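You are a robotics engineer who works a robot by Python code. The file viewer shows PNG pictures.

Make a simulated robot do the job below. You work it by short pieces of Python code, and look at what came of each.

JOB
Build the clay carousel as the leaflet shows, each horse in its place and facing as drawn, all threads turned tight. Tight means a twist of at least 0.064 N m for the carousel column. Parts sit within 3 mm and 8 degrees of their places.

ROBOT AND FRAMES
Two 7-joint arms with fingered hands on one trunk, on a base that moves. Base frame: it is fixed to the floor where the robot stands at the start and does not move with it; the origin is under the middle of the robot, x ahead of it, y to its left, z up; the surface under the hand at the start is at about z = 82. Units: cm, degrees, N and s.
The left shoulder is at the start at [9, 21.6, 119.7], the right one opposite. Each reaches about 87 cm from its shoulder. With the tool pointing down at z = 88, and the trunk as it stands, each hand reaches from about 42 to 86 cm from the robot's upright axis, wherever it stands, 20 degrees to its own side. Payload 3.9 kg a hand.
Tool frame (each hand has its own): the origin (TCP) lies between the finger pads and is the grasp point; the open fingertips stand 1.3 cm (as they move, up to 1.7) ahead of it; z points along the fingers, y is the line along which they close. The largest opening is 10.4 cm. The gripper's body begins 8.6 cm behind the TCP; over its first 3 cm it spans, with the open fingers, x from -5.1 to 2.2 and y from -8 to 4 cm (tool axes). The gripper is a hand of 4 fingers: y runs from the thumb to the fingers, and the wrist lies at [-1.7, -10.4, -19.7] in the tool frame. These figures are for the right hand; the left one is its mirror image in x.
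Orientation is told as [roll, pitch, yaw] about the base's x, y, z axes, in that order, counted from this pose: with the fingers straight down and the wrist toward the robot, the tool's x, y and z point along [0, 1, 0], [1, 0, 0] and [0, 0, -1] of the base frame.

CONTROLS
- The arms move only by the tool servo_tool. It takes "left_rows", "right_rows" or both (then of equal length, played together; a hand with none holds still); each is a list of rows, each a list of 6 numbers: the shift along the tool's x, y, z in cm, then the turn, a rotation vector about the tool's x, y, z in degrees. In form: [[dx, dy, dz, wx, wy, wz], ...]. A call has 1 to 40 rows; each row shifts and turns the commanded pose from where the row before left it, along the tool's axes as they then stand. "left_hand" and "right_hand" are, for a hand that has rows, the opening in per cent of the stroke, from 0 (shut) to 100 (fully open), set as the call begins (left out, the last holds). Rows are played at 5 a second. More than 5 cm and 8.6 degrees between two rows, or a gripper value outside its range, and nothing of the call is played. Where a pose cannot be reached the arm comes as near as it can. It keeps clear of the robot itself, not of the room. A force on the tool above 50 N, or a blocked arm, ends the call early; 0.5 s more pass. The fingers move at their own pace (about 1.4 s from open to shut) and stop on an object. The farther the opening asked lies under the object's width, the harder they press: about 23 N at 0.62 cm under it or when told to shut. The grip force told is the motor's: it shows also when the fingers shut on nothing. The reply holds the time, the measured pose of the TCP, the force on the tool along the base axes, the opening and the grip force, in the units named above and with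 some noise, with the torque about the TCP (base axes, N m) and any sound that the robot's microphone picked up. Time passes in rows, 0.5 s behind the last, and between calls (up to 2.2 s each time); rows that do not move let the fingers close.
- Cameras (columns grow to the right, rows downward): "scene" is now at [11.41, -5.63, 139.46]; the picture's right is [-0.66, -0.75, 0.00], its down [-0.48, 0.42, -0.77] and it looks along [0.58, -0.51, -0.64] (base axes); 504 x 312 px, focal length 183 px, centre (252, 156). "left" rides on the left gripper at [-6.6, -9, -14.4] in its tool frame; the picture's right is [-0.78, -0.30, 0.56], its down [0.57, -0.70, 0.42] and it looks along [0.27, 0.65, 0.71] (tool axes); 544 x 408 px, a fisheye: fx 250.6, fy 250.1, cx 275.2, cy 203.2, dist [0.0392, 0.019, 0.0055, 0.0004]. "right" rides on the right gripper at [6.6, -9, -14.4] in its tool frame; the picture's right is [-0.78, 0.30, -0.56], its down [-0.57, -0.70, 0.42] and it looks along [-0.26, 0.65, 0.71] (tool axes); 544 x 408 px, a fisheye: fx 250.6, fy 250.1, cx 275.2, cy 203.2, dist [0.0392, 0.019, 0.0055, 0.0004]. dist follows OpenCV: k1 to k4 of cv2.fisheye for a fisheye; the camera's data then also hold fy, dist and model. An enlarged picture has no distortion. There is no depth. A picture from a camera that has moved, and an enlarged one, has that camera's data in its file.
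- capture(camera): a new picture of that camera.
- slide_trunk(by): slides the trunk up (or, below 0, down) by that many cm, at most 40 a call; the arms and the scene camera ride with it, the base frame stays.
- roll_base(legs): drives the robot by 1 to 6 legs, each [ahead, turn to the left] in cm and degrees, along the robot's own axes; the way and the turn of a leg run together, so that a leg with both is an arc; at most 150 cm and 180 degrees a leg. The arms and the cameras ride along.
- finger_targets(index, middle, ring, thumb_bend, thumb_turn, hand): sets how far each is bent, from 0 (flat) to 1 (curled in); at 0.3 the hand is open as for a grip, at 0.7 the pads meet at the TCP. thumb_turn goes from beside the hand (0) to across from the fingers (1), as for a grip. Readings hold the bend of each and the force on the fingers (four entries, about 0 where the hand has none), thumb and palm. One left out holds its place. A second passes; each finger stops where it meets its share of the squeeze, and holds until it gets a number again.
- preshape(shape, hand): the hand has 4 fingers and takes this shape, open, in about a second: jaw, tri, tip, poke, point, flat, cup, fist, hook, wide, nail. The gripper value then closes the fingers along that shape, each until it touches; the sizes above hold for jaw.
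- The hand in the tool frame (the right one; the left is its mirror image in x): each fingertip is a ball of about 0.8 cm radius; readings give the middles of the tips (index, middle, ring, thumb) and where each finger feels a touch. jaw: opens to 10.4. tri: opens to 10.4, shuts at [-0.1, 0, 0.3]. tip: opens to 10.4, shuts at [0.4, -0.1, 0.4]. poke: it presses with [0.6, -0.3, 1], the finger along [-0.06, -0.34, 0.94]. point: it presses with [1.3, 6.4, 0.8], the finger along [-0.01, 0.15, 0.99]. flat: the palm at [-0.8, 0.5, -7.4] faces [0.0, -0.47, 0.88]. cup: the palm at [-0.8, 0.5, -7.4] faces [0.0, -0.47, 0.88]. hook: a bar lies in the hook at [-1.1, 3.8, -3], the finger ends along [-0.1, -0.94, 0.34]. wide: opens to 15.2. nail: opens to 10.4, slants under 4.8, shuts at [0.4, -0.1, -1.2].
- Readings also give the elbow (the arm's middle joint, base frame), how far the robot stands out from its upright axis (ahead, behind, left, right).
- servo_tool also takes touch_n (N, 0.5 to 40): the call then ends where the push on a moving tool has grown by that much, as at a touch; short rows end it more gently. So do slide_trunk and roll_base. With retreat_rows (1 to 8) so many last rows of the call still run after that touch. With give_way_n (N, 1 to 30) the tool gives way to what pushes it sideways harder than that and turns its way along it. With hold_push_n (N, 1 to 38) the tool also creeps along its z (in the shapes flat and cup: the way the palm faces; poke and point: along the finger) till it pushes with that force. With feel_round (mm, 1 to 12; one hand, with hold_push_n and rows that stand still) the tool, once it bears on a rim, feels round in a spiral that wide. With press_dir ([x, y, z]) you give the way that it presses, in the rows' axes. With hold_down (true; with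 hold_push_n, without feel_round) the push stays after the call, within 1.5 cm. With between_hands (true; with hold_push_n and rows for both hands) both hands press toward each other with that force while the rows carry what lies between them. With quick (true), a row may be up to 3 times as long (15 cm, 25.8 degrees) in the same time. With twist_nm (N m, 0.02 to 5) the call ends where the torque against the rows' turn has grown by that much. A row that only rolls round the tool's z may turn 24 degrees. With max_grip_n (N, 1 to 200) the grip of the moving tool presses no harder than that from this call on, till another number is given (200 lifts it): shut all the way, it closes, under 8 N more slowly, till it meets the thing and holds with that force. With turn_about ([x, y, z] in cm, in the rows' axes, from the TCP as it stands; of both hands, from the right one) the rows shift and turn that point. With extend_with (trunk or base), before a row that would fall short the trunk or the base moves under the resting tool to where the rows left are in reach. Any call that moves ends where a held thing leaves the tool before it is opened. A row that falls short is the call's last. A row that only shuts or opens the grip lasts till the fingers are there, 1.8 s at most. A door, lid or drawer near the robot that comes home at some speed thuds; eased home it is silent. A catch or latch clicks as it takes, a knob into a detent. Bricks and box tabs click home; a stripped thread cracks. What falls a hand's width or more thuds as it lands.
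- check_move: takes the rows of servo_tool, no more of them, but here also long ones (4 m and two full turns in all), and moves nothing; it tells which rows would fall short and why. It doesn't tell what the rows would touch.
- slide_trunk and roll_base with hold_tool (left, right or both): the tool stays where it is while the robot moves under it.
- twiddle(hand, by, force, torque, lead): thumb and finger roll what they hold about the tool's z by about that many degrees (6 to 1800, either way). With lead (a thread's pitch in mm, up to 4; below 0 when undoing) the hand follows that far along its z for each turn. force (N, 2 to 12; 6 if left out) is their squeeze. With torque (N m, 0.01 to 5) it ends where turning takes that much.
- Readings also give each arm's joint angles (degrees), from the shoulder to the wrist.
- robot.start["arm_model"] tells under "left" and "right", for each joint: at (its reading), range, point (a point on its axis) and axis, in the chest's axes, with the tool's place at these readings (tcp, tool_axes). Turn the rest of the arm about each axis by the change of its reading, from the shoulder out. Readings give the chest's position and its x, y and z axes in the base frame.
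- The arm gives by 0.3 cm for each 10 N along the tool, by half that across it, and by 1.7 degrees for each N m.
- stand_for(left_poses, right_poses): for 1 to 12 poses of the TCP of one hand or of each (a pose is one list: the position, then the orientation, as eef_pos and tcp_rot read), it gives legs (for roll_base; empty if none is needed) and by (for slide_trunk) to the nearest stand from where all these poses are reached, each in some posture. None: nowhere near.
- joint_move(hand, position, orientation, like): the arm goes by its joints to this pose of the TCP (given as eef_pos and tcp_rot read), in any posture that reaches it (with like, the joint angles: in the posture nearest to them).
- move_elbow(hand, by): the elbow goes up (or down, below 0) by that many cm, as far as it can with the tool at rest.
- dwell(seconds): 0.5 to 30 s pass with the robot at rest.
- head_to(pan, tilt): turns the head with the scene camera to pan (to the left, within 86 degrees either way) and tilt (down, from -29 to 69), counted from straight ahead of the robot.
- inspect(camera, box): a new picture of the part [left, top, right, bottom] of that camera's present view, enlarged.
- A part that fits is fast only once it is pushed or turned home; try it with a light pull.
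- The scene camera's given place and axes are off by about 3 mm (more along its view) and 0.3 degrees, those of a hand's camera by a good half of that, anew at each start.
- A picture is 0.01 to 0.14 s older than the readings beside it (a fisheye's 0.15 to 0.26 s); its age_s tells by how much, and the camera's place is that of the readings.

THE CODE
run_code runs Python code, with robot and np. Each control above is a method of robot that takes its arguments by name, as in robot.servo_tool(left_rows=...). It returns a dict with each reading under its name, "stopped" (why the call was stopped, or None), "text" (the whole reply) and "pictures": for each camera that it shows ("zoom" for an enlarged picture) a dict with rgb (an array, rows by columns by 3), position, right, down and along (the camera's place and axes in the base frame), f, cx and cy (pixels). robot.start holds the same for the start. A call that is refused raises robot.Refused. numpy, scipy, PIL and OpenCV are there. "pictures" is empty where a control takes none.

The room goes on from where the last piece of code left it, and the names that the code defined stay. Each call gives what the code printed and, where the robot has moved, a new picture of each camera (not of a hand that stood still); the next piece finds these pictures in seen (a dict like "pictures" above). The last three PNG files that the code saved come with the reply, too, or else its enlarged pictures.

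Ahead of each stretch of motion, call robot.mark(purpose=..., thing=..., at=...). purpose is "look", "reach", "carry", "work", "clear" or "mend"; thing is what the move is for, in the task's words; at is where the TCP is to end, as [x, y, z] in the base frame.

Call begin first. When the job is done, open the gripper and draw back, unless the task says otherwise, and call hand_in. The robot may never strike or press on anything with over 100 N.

Request:
begin()

```text
The code runs in /workdir/runs/start0.
clock: 0.0
left_eef_pos: [53.29, -3.75, 115.66]
left_tcp_rot: [0.0, 0.0, 0.0]
left_contact_force: [0.0, -0.2, -0.5]
left_moment: [0.02, 0.03, -0.01]
left_grip_width: 10.38
left_grip_force: 0.0
left_shape: jaw
left_bend: [0.3, 0.3, 0.3, 0.3, 0.98]
left_finger forces: [0.0, 0.0, 0.0, 0.0, 0.0, 0.0]
left_fingertips: [[-1.17, 5.89, 0.27], [1.1, 6.02, 0.46], [3.52, 5.95, -0.02], [0.02, -5.97, 0.13]]
left_joint angles: [103.7, 46.8, -66.7, 93.0, -103.6, 89.4, -111.7]
left_elbow: [34.59, 30.78, 130.24]
right_eef_pos: [34.39, -49.89, 106.22]
right_tcp_rot: [0.0, 0.1, 0.0]
right_contact_force: [0.5, -0.1, -1.0]
right_moment: [-0.02, 0.01, -0.01]
right_grip_width: 10.37
right_grip_force: 0.1
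right_shape: jaw
right_bend: [0.3, 0.3, 0.3, 0.3, 0.98]
right_finger forces: [0.0, 0.0, 0.1, 0.0, 0.0, 0.1]
right_fingertips: [[1.18, 5.92, 0.31], [-1.08, 6.03, 0.4], [-3.51, 5.9, 0.01], [0.03, -6.03, 0.1]]
right_joint angles: [-35.8, 56.2, 61.9, 134.5, 82.3, -87.0, 7.0]
right_elbow: [-5.41, -46.56, 106.85]
trunk travel left (down, up): [-62.5, 31.5]
robot x, y, heading: [-0.08, 0.11, -0.0]
stands out: [60.9, 23.5, 37.2, 55.4]
chest position: [0.05, -0.04, 117.21]
chest axes: [[1.0, 0.0, -0.0001], [0.0, 1.0, 0.0001], [0.0001, -0.0001, 1.0]]
head pan, tilt: [-41.3, 40.0]
at 0 s; pictures: scene, right, left
```

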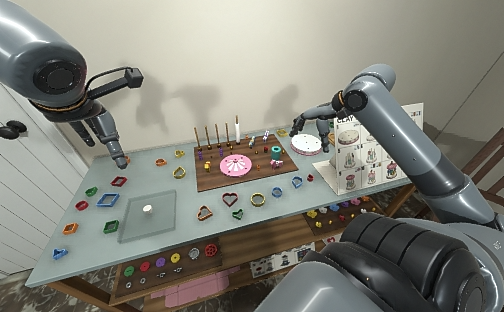

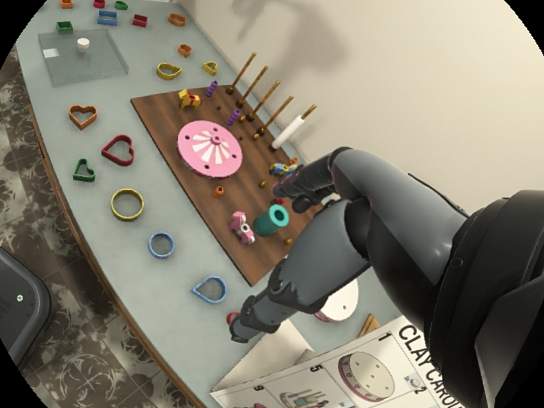

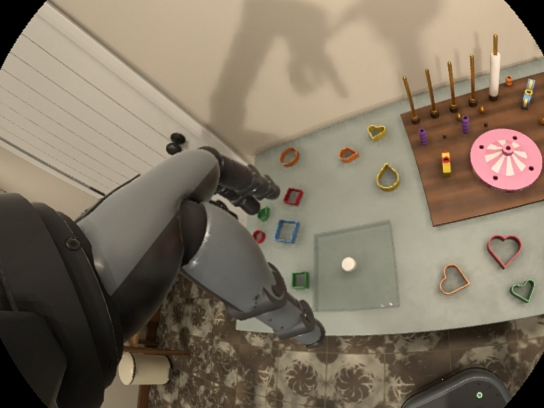

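```python
import json
from PIL import Image
print({k:(v if k not in('pictures',) else list(v.keys())) for k,v in robot.start.items() if k not in ('text',)})
for k,p in robot.start['pictures'].items():
    print(k,{a:b for a,b in p.items() if a!='rgb'})
r=robot.inspect(camera='scene',box=[320,95,430,200])
print(r['text'])
print({a:b for a,b in r['pictures']['zoom'].items() if a!='rgb'}, r['pictures']['zoom']['rgb'].shape)
r=robot.inspect(camera='scene',box=[185,110,295,195])
r=robot.inspect(camera='scene',box=[270,110,350,170])
```

```text
{'stopped': None, 'clock': 0.0, 'left_eef_pos': [53.29, -3.75, 115.66], 'left_tcp_rot': [0.0, 0.0, 0.0], 'left_contact_force': [0.0, -0.2, -0.5], 'left_moment': [0.02, 0.03, -0.01], 'left_grip_width': 10.38, 'left_grip_force': 0.0, 'left_shape': 'jaw', 'left_bend': [0.3, 0.3, 0.3, 0.3, 0.98], 'left_finger forces': [0.0, 0.0, 0.0, 0.0, 0.0, 0.0], 'left_fingertips': [[-1.17, 5.89, 0.27], [1.1, 6.02, 0.46], [3.52, 5.95, -0.02], [0.02, -5.97, 0.13]], 'left_joint angles': [103.7, 46.8, -66.7, 93.0, -103.6, 89.4, -111.7], 'left_elbow': [34.59, 30.78, 130.24], 'right_eef_pos': [34.39, -49.89, 106.22], 'right_tcp_rot': [0.0, 0.1, 0.0], 'right_contact_force': [0.5, -0.1, -1.0], 'right_moment': [-0.02, 0.01, -0.01], 'right_grip_width': 10.37, 'right_grip_force': 0.1, 'right_shape': 'jaw', 'right_bend': [0.3, 0.3, 0.3, 0.3, 0.98], 'right_finger forces': [0.0, 0.0, 0.1, 0.0, 0.0, 0.1], 'right_fingertips': [[1.18, 5.92, 0.31], [-1.08, 6.03, 0.4], [-3.51, 5.9, 0.01], [0.03, -6.03, 0.1]], 'right_joint angles': [-35.8, 56.2, 61.9, 134.5, 82.3, -87.0, 7.0], 'right_elbow': [-5.41, -46.56, 106.85], 'trunk travel left (down, up)': [-62.5, 31.5], 'robot x, y, heading': [-0.08, 0.11, -0.0], 'stands out': [60.9, 23.5, 37.2, 55.4], 'chest position': [0.05, -0.04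, 117.21], 'chest axes': [[1.0, 0.0, -0.0001], [0.0, 1.0, 0.0001], [0.0001, -0.0001, 1.0]], 'head pan, tilt': [-41.3, 40.0], 'pictures': ['scene', 'right', 'left'], 'arm_model': {'left': {'at': [103.73, 46.78, -66.74, 93.03, -103.61, 89.45, -111.72], 'range': [[-66.0, 170.0], [-23.0, 147.0], [-147.0, 147.0], [2.0, 144.0], [-164.0, 164.0], [-115.0, 115.0], [-172.0, 172.0]], 'point': [[6.98, 15.37, 0.01], [8.98, 21.57, 2.43], [16.31, 25.13, 5.41], [34.44, 30.74, 13.05], [40.3, 21.69, 16.46], [42.73, -2.11, 18.0], [46.04, -2.11, 13.61]], 'axis': [[0.0, -0.9554, -0.2954], [-0.2375, -0.2869, 0.928], [-0.8447, -0.4108, -0.3432], [0.4077, -0.0782, -0.9098], [-0.3018, 0.9288, -0.2151], [0.7417, 0.3705, 0.5591], [-0.6019, -0.0002, 0.7986]], 'slides': [False, False, False, False, False, False, False], 'tcp': [53.17, -3.79, -1.65], 'tool_axes': [[-0.0005, 1.0, -0.0001], [1.0, 0.0005, 0.0001], [0.0001, -0.0001, -1.0]]}, 'right': {'at': [-35.82, 56.17, 61.9, 134.55, 82.33, -87.03, 7.02], 'range': [[-66.0, 170.0], [-23.0, 147.0], [-147.0, 147.0], [2.0, 144.0], [-164.0, 164.0], [-115.0, 115.0], [-172.0, 172.0]], 'point': [[6.98, -15.34, 0.01], [5.78, -22.17, 0.38], [1.84, -29.0, -3.23], [-5.27, -46.74, -10.55], [4.22, -48.34, -4.61], [23.89, -51.62, 8.71], [27.2, -51.62, 4.32]], 'axis': [[0.0, -0.9553, 0.2957], [-0.8109, 0.173, 0.559], [-0.4549, -0.7873, -0.4162], [-0.5419, -0.1261, 0.8309], [0.8227, 0.1222, 0.5551], [0.0977, -0.9925, 0.0737], [0.6019, -0.0001, -0.7986]], 'slides': [False, False, False, False, False, False, False], 'tcp': [34.33, -49.94, -10.94], 'tool_axes': [[-0.0001, 1.0, -0.0002], [1.0, 0.0001, 0.0001], [0.0001, -0.0002, -1.0]]}}}
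scene {'position': array([ 11.41,  -5.63, 139.46]), 'right': array([-0.6595, -0.7517,  0.    ]), 'down': array([-0.4828,  0.4237, -0.7664]), 'along': array([ 0.5761, -0.5055, -0.6424]), 'f': 182.8, 'cx': 252.0, 'cy': 156.0, 'age_s': 0.12}
right {'position': array([ 25.45, -43.35, 120.65]), 'right': array([ 0.2963, -0.7761,  0.5568]), 'down': array([-0.7025, -0.572 , -0.4234]), 'along': array([ 0.6471, -0.2657, -0.7147]), 'f': 250.6, 'cx': 275.2, 'cy': 203.2, 'fy': 250.1, 'dist': array([0.0392, 0.019 , 0.0055, 0.0004]), 'model': 'fisheye', 'age_s': 0.227}
left {'position': array([ 44.17, -10.37, 129.88]), 'right': array([-0.2973, -0.7763, -0.5559]), 'down': array([-0.7021,  0.5723, -0.4238]), 'along': array([ 0.6471,  0.2643, -0.7151]), 'f': 250.6, 'cx': 275.2, 'cy': 203.2, 'fy': 250.1, 'dist': array([0.0392, 0.019 , 0.0055, 0.0004]), 'model': 'fisheye', 'age_s': 0.232}
2.97 times; it has an f, cx and cy of its own
{'position': array([ 11.41,  -5.63, 139.46]), 'right': array([-0.6595, -0.7517,  0.    ]), 'down': array([-0.4828,  0.4237, -0.7664]), 'along': array([ 0.5761, -0.5055, -0.6424]), 'f': 543.3, 'cx': -113.5, 'cy': 181.3, 'age_s': 0.12} (312, 504, 3)
at 0 s; pictures: 002_zoom.png, 003_zoom.png, 004_zoom.png
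```

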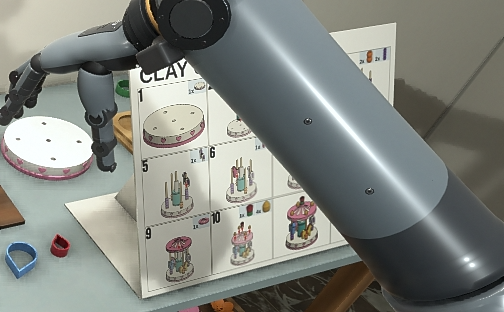

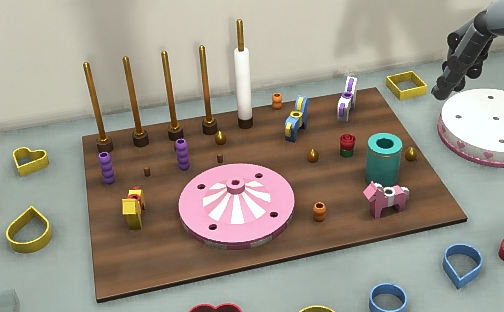

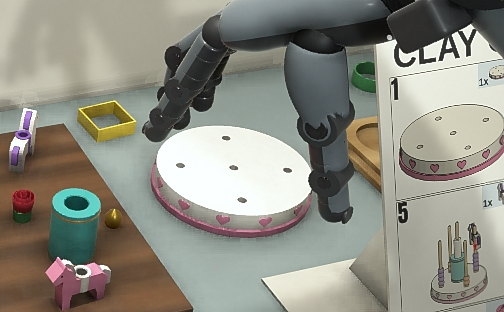

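```python
import cv2, os
from scipy.spatial.transform import Rotation as Rot
R0=np.array([[0,1,0],[1,0,0],[0,0,-1]],float).T
def rpy2R(rpy): return Rot.from_euler('xyz',rpy,degrees=True).as_matrix()@R0
def R2rpy(R): return Rot.from_matrix(R@R0.T).as_euler('xyz',degrees=True)
def ray(p,u,v):
    if p.get('model')=='fisheye':
        K=np.array([[p['f'],0,p['cx']],[0,p['fy'],p['cy']],[0,0,1]])
        x,y=cv2.fisheye.undistortPoints(np.array([[[u,v]]],float),K,np.array(p['dist'],float))[0,0]
    else:
        x=(u-p['cx'])/p['f']; y=(v-p['cy'])/p.get('fy',p['f'])
    d=x*np.array(p['right'])+y*np.array(p['down'])+np.array(p['along'])
    return np.array(p['position'],float), d/np.linalg.norm(d)
def onz(p,u,v,z):
    o,d=ray(p,u,v); return o+d*(z-o[2])/d[2]
def proj(p,X):
    X=np.atleast_2d(np.array(X,float))-np.array(p['position'])
    c=np.stack([X@p['right'],X@p['down'],X@p['along']],1)
    if p.get('model')=='fisheye':
        r=np.hypot(c[:,0],c[:,1]); th=np.arctan2(r,c[:,2]); k=p['dist']
        td=th*(1+k[0]*th**2+k[1]*th**4+k[2]*th**6+k[3]*th**8)
        out=np.stack([p['f']*td*c[:,0]/r+p['cx'],p['fy']*td*c[:,1]/r+p['cy']],1)
    else:
        out=np.stack([p['f']*c[:,0]/c[:,2]+p['cx'],p.get('fy',p['f'])*c[:,1]/c[:,2]+p['cy']],1)
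    return out if len(out)>1 else out[0]
def tri(*obs):
    A=np.zeros((3,3));b=np.zeros(3);rs=[]
    for p,u,v in obs:
        o,d=ray(p,u,v);M=np.eye(3)-np.outer(d,d);A+=M;b+=M@o;rs.append((o,M))
    X=np.linalg.solve(A,b)
    return X,[float(np.round(np.linalg.norm(M@(X-o)),2)) for o,M in rs]
PIC={}
def zoom(cam,box,name=None):
    p=robot.inspect(camera=cam,box=[int(round(b)) for b in box])['pictures']['zoom']
    if name: PIC[name]=p
    return p
def save(p,fn,s=2):
    im=p['rgb'] if isinstance(p,dict) else p
    im=cv2.resize(np.array(im),None,fx=s,fy=s,interpolation=cv2.INTER_CUBIC)
    Image.fromarray(im).save(fn)
np.set_printoptions(precision=2,suppress=True,linewidth=160)
S0=robot.start['pictures']
a=zoom('right',[160,50,330,260],'r0a'); save(a,'a.png')
b=zoom('left',[390,20,544,200],'l0a'); save(b,'b.png')
c=zoom('right',[215,300,460,408],'r0b'); save(c,'c.png')
sc=S0['scene']
for n,(u,v) in dict(base=(306,143),roof=(235,164),leafBL=(367,195),leafTR=(423,103),leafBL2=(337,196),col=(237,142),pole1=(199,155),tl=(26,287),tr=(415,182)).items():
    print(n,onz(sc,u,v,82))
```

```text
base [ 52.03 -79.69  82.  ]
roof [ 63.8  -41.08  82.  ]
leafBL [ 15.56 -68.94  82.  ]
leafTR [  24.97 -187.71   82.  ]
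leafBL2 [ 23.03 -59.7   82.  ]
col [ 77.09 -52.51  82.  ]
pole1 [ 80.73 -31.73  82.  ]
tl [61.82 29.45 82.  ]
tr [  5.24 -90.93  82.  ]
at 0 s; pictures: a.png, b.png, c.png
```

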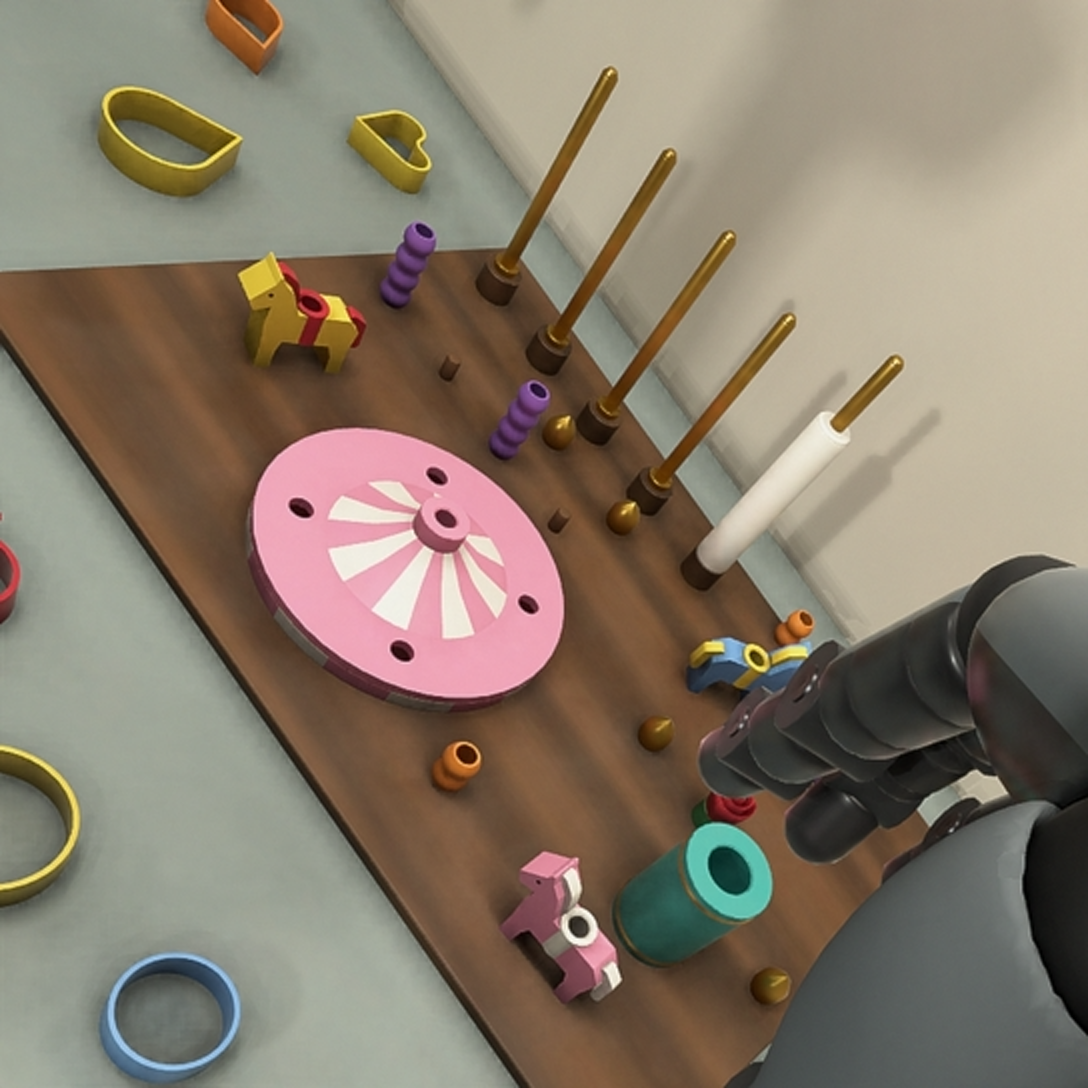

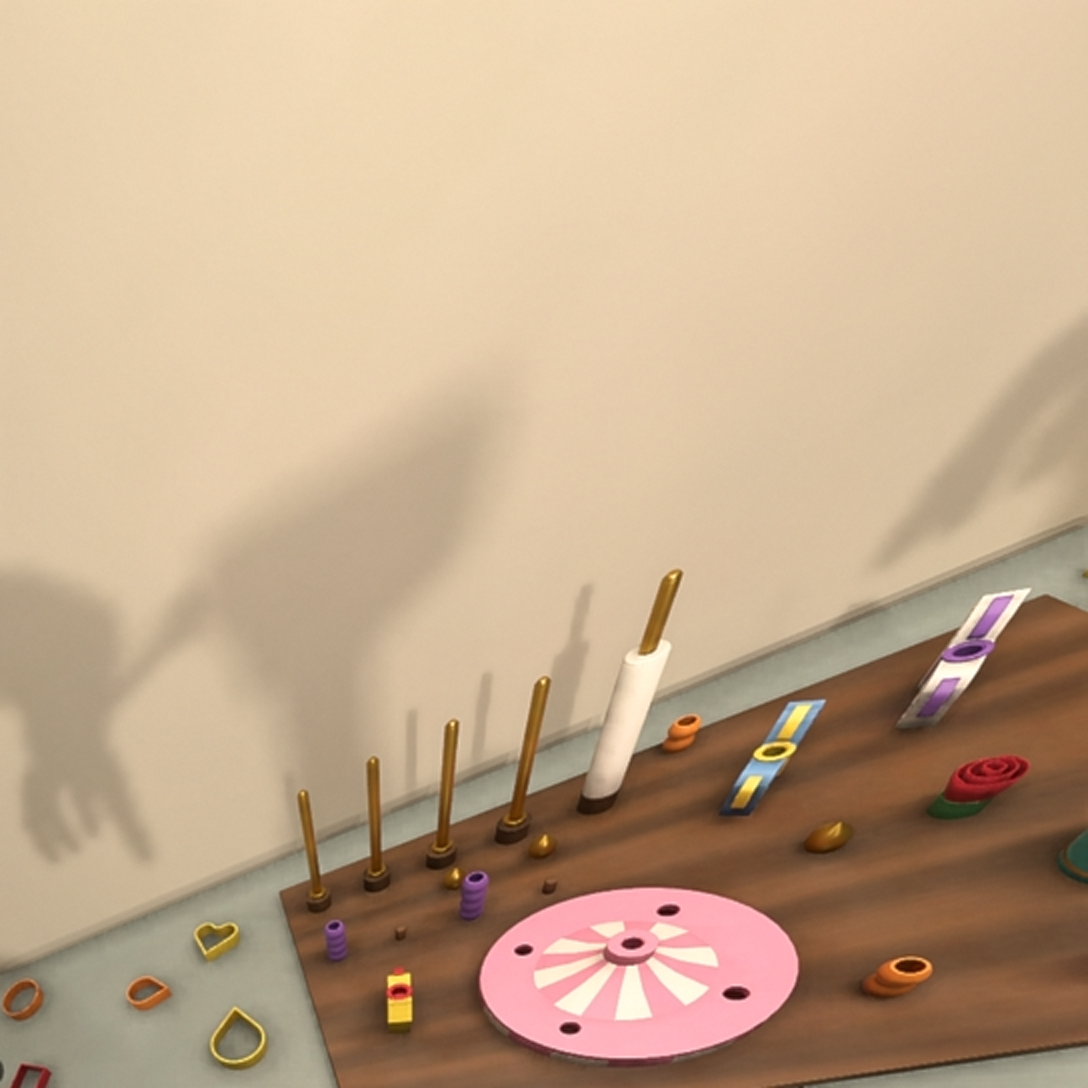

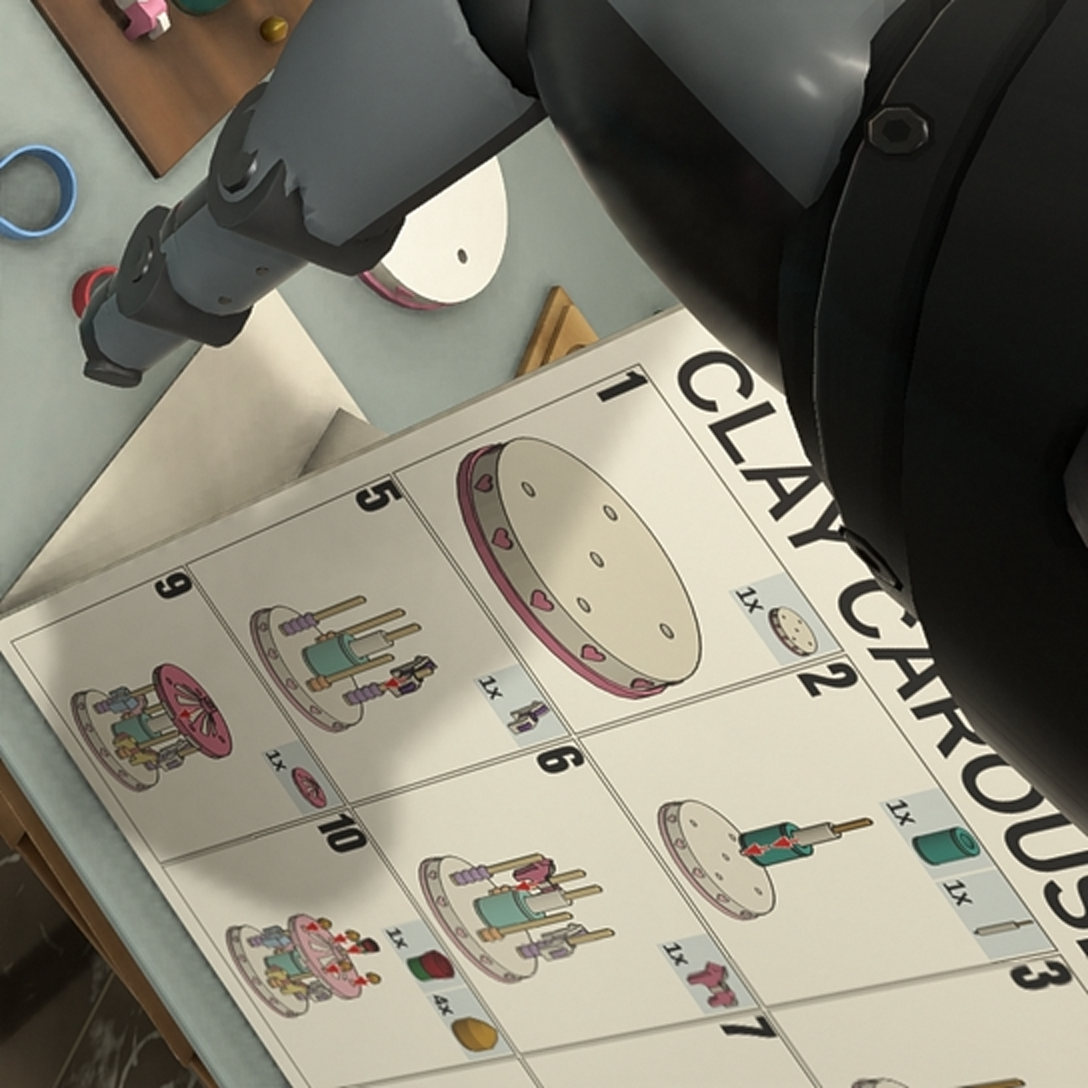

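```python
def rot90(p,k): 
    return np.ascontiguousarray(np.rot90(p['rgb'],k))
a=zoom('right',[350,345,450,408],'r0c'); save(rot90(a,1),'a.png')
b=zoom('right',[255,355,345,408],'r0d'); save(rot90(b,1),'b.png')
c=zoom('scene',[0,90,504,312],'s0'); save(sc,'c.png',3)
```

```text
at 0 s; pictures: a.png, b.png, c.png
```

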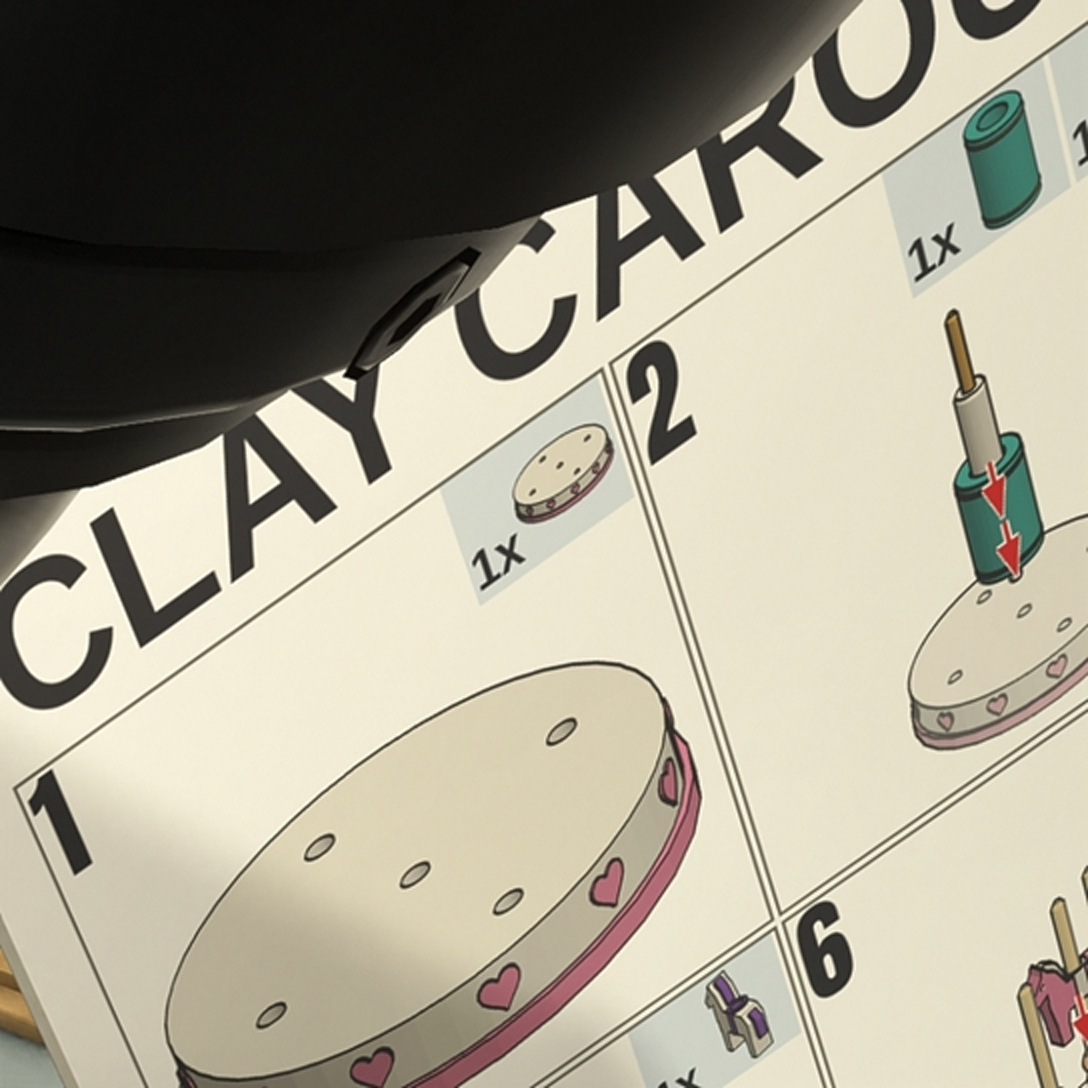

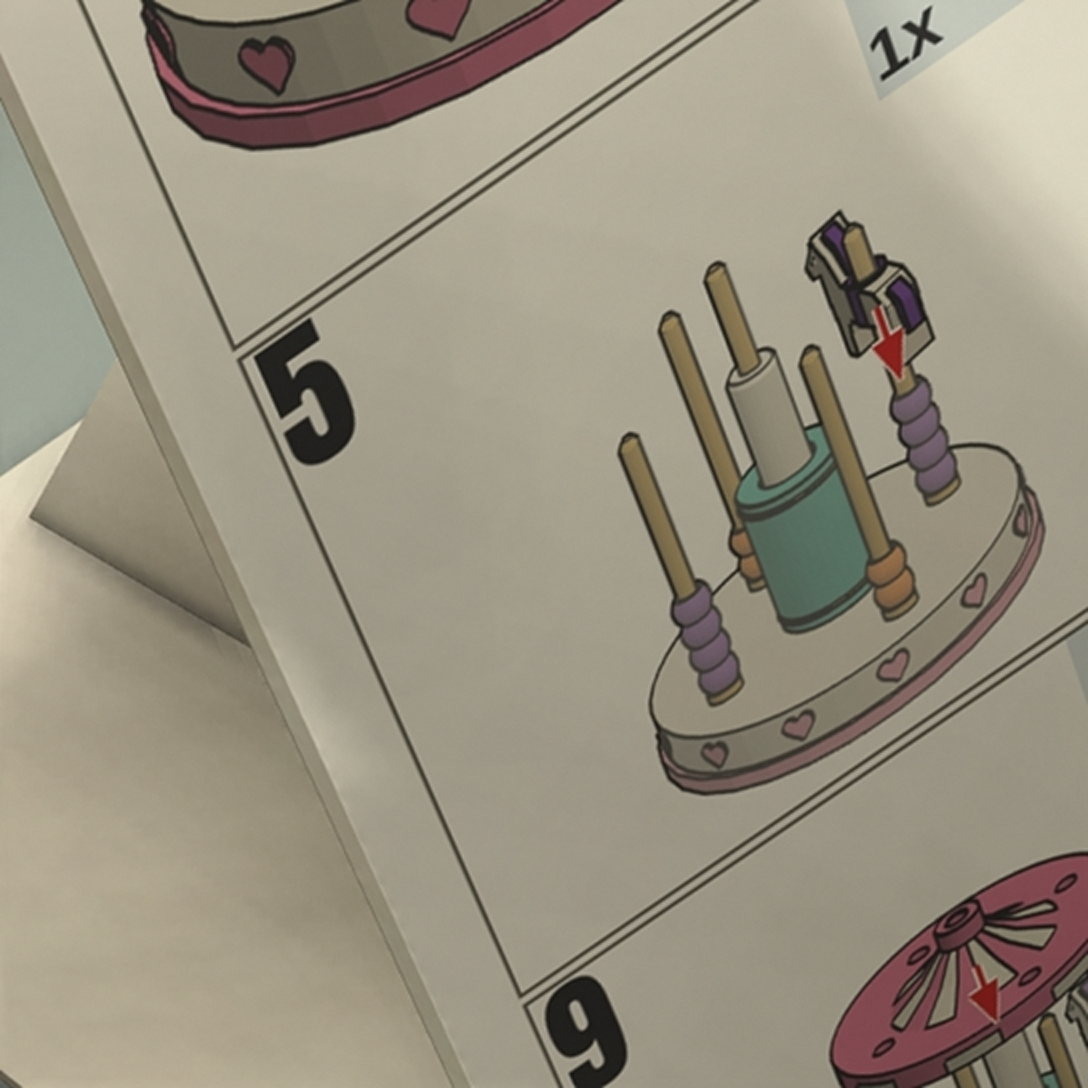

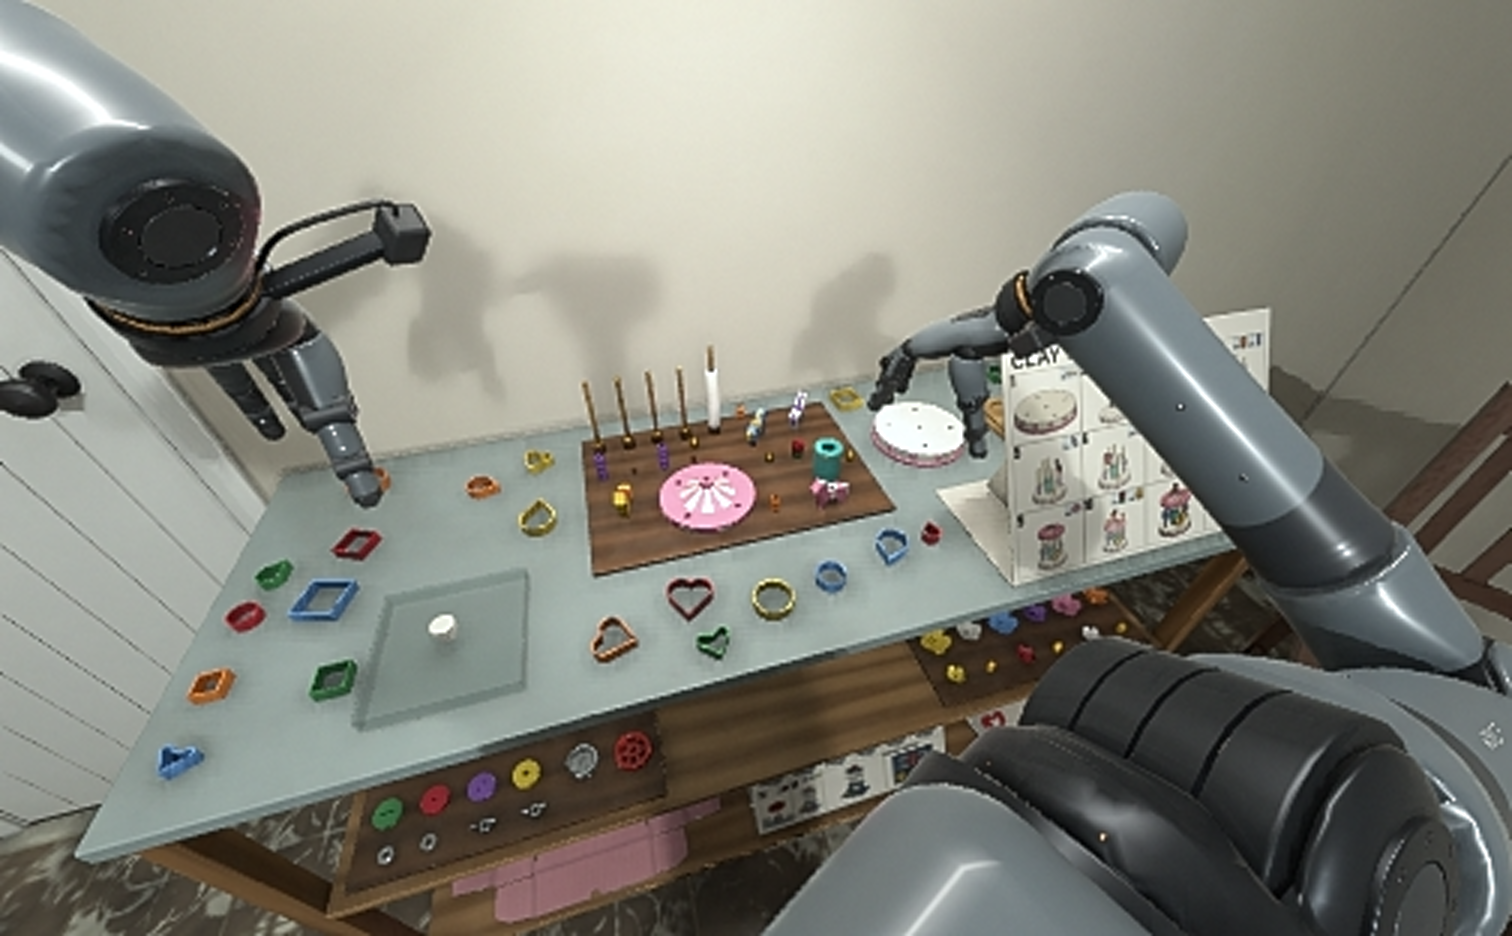

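```python
def ortho(p,x0,x1,y0,y1,z,res=0.1):
    xs=np.arange(x1,x0,-res); ys=np.arange(y1,y0,-res)
    X,Y=np.meshgrid(xs,ys,indexing='ij')
    P=np.stack([X.ravel(),Y.ravel(),np.full(X.size,z)],1)
    uv=proj(p,P).reshape(X.shape+(2,)).astype(np.float32)
    return cv2.remap(np.array(p['rgb']),uv[...,0]-0.5,uv[...,1]-0.5,cv2.INTER_CUBIC)
o=ortho(sc,-20,110,-130,40,82,0.15)
o=np.ascontiguousarray(o)
for x in range(-20,111,10):
    r_=int((110-x)/0.15); cv2.line(o,(0,r_),(o.shape[1],r_),(255,255,0),1); cv2.putText(o,str(x),(2,r_-2),0,0.4,(255,0,0),1)
for y in range(-130,41,10):
    c_=int((40-y)/0.15); cv2.line(o,(c_,0),(c_,o.shape[0]),(255,255,0),1); cv2.putText(o,str(y),(c_+2,12),0,0.4,(255,0,0),1)
save(o,'a.png',1)
A=PIC['r0a'];B=PIC['l0a']
h=lambda p,u,v:(p,u/2,v/2)
pts=dict(p1top=((611,70),(303,792)),p2top=((669,152),(373,759)),p3top=((730,234),(453,721)),p4top=((790,316),(543,679)),coltop=((897,358),(675,571)),
 roofc=((446,517),(632,943)),h1=((301,508),(570,1028)),h2=((437,476),(524,950)),h3=((528,604),(668,910)),h4=((402,651),(736,993)),or1=((464,753),(912,966)),or2=((801,620),(687,720)),pu1=((422,232),(336,926)),pu2=((536,390),(476,878)),yh=((312,303),(400,991)),bh=((756,658),(775,751)))
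for n,(a_,b_) in pts.items():
    print(n,*tri(h(A,*a_),h(B,*b_)))
for n,(u,v) in dict(fl=(75,857),f2=(1230,545),bl=(285,468),b2=(830,380),lf=(1013,583),lf2=(1240,541)).items(): print(n,onz(sc,u/3,v/3,82))
```

```text
p1top [ 81.57 -33.55  95.96] [0.06, 0.06]
p2top [ 79.51 -37.87  95.99] [0.0, 0.0]
p3top [ 77.46 -42.23  96.07] [0.01, 0.01]
p4top [ 75.44 -46.53  96.1 ] [0.02, 0.02]
coltop [ 73.2  -51.08  99.15] [0.08, 0.08]
roofc [ 60.44 -39.84  86.92] [0.14, 0.14]
h1 [ 58.64 -35.01  84.01] [0.17, 0.17]
h2 [ 65.28 -38.09  83.99] [0.15, 0.15]
h3 [ 62.17 -44.68  84.1 ] [0.1, 0.1]
h4 [ 55.53 -41.63  84.13] [0.14, 0.14]
or1 [ 52.25 -45.88  85.28] [0.11, 0.11]
or2 [ 73.39 -57.11  84.94] [0.14, 0.14]
pu1 [ 75.   -30.67  86.95] [0.11, 0.11]
pu2 [ 71.03 -39.25  87.03] [0.08, 0.08]
yh [ 66.96 -29.81  85.94] [0.18, 0.18]
bh [ 66.84 -55.09  86.16] [0.02, 0.02]
fl [62.41 29.66 82.  ]
f2 [  6.68 -89.58  82.  ]
bl [113.6   6.9  82. ]
b2 [ 73.87 -80.29  82.  ]
lf [ 23.27 -60.64  82.  ]
lf2 [  5.99 -91.5   82.  ]
at 0 s; pictures: a.png
```

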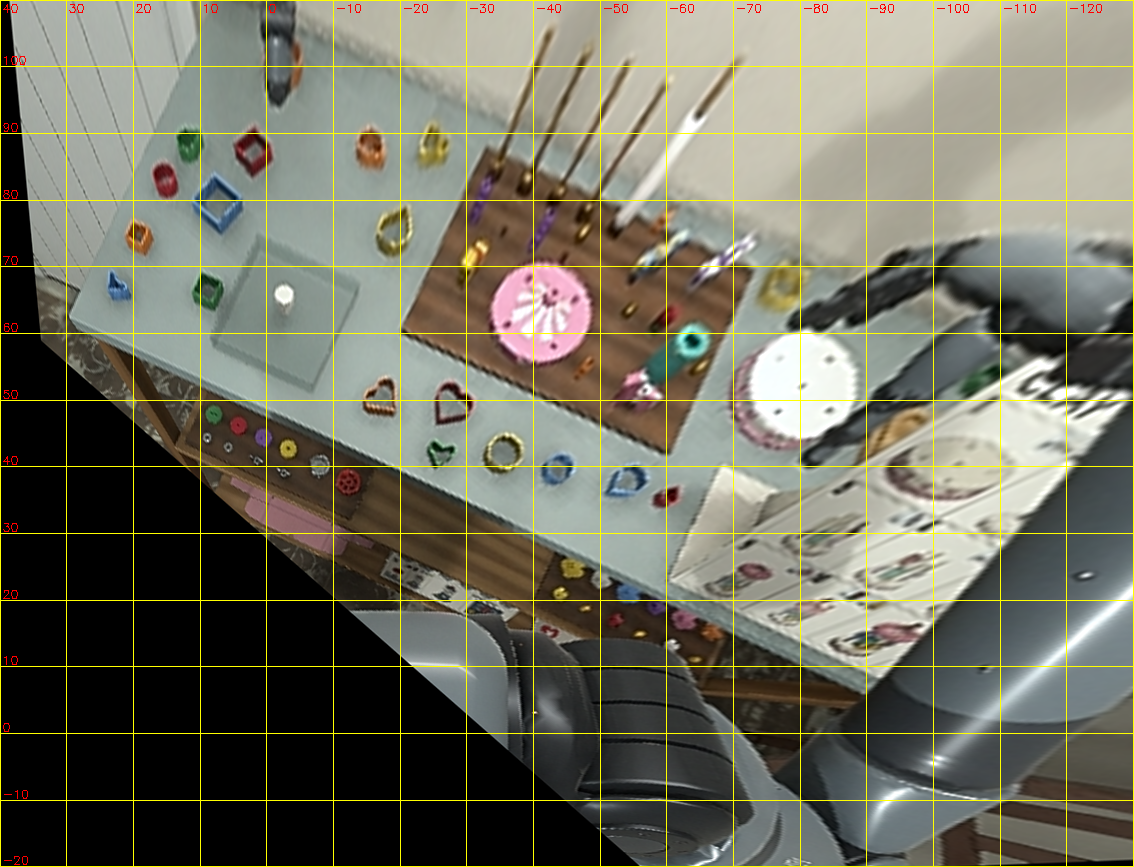

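```python
TH=np.radians(-25.0)
Rt=np.array([[np.cos(TH),-np.sin(TH),0],[np.sin(TH),np.cos(TH),0],[0,0,1]])
toT=lambda X:np.array(X)@Rt      # base -> table frame (u depth, v left)
toB=lambda X:np.array(X)@Rt.T
s1=zoom('scene',[320,95,430,200],'s1'); s2=zoom('scene',[270,110,350,170],'s2')
C=PIC['r0b']
for n,(a_,b_) in dict(p1TL=((642,365),(137,87)),p5TL=((393,472),(138,157)),p9TL=((187,566),(142,228)),p9BL=((12,640),(147,289)),p6TL=((578,737),(209,146)),p10TL=((352,803),(211,212))).items():
    X,e=tri(h(C,*a_),(s1,*b_)); print(n,X,toT(X),e)
X,e=tri(h(C,461,257),(s2,288,170)); print('hole',X,toT(X),e)
for n,uv in dict(c=(234,167.5),a=(226,138),b=(288,170),d=(241,200),e=(180,165.5)).items():
    X=onz(s2,*uv,85); print(n,X,toT(X))
L0=S0['left']
for z in (10,20,30): print(z,onz(L0,490,370,z),onz(L0,403,405,z),onz(S0['right'],45,300,z),onz(S0['right'],5,250,z))
for n,(u,v) in dict(TR=(1270,308)).items():
    o,d=ray(sc,u/3,v/3); print([toT(o+d*t) for t in (75,80,85,90,95)])
print(robot.stand_for.__doc__)
```

```text
p1TL [ 32.33 -60.69 109.21] [ 54.95 -41.34 109.21] [0.23, 0.23]
p5TL [ 30.1  -62.26 100.15] [ 53.59 -43.71 100.15] [0.29, 0.29]
p9TL [ 26.49 -61.99  91.14] [ 50.21 -44.98  91.14] [0.3, 0.3]
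p9BL [ 22.62 -59.81  84.55] [ 45.78 -44.65  84.55] [0.18, 0.18]
p6TL [ 26.   -71.75  99.43] [ 53.89 -54.04  99.43] [0.01, 0.01]
p10TL [ 22.24 -70.69  91.52] [ 50.03 -54.66  91.52] [0.0, 0.0]
hole [ 45.34 -78.63  86.1 ] [ 74.33 -52.1   86.1 ] [0.32, 0.32]
c [ 50.14 -76.59  85.  ] [ 77.81 -48.22  85.  ]
a [ 53.78 -80.26  85.  ] [ 82.66 -50.01  85.  ]
b [ 46.41 -80.2   85.  ] [ 75.96 -53.07  85.  ]
d [ 46.58 -72.75  85.  ] [ 72.96 -46.25  85.  ]
e [ 53.84 -72.88  85.  ] [ 79.6  -43.29  85.  ]
10 [ 16.22 -20.66  10.  ] [19.48 16.8  10.  ] [ 18.17 -15.42  10.  ] [23.56  9.57 10.  ]
20 [ 18.55 -19.8   20.  ] [21.54 14.53 20.  ] [ 18.83 -17.95  20.  ] [23.73  4.78 20.  ]
30 [ 20.88 -18.95  30.  ] [23.6  12.26 30.  ] [ 19.48 -20.47  30.  ] [23.9  0.  30. ]
[array([ 47.68, -62.73, 117.05]), array([ 50.01, -66.9 , 115.55]), array([ 52.34, -71.06, 114.06]), array([ 54.67, -75.23, 112.56]), array([ 57.  , -79.39, 111.07])]
None
at 0 s; pictures: 011_zoom.png, 012_zoom.png
```

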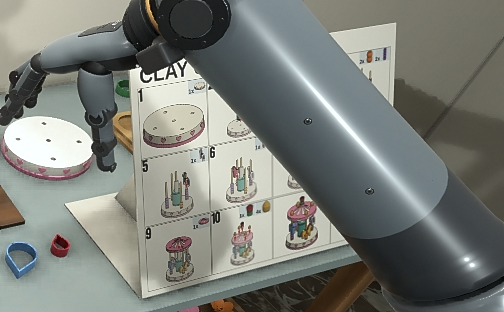

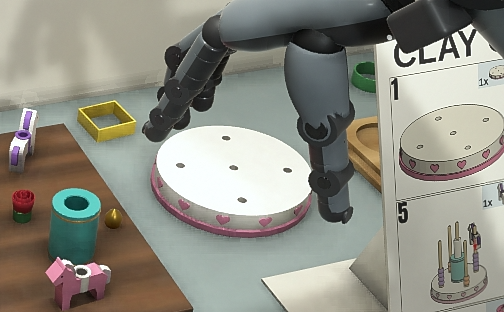

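```python
def look_at(cam,X,half,name=None,pic=None):
    p=pic if pic is not None else robot.capture(camera=cam)['pictures'][cam]
    u,v=proj(p,X); H,W=p['rgb'].shape[:2]
    hw=half; hh=half if cam!='scene' else half*312/504
    return zoom(cam,[max(0,u-hw),max(0,v-hh),min(W,u+hw),min(H,v+hh)],name)
def rect(p,O,ex,ey,w,hh,res):
    xs=np.arange(0,w,res); ys=np.arange(0,hh,res)
    X,Y=np.meshgrid(xs,ys)
    P=O+X.reshape(-1,1)*ex+Y.reshape(-1,1)*ey
    uv=proj(p,P).reshape(X.shape+(2,)).astype(np.float32)
    return cv2.remap(np.array(p['rgb']),uv[...,0]-0.5,uv[...,1]-0.5,cv2.INTER_CUBIC)
R_=S0['right']
for i,(u,v) in enumerate([(515,915),(310,960),(150,730)]):
    o,d=ray(C,u/2,v/2); uu,vv=proj(R_,o+d*30); print(uu,vv)
    try:
        p=zoom('right',[uu-30,min(vv-30,407-40),uu+30,min(408,vv+30)],'lf%d'%i); save(rot90(p,1),'abc'[i]+'.png')
    except Exception as e: print(e)
```

```text
342.1133869439376 440.59619068700465
293.4801214206581 450.3553420328616
253.8167676899793 414.8692499315702
at 0 s; pictures: a.png, b.png, c.png
```

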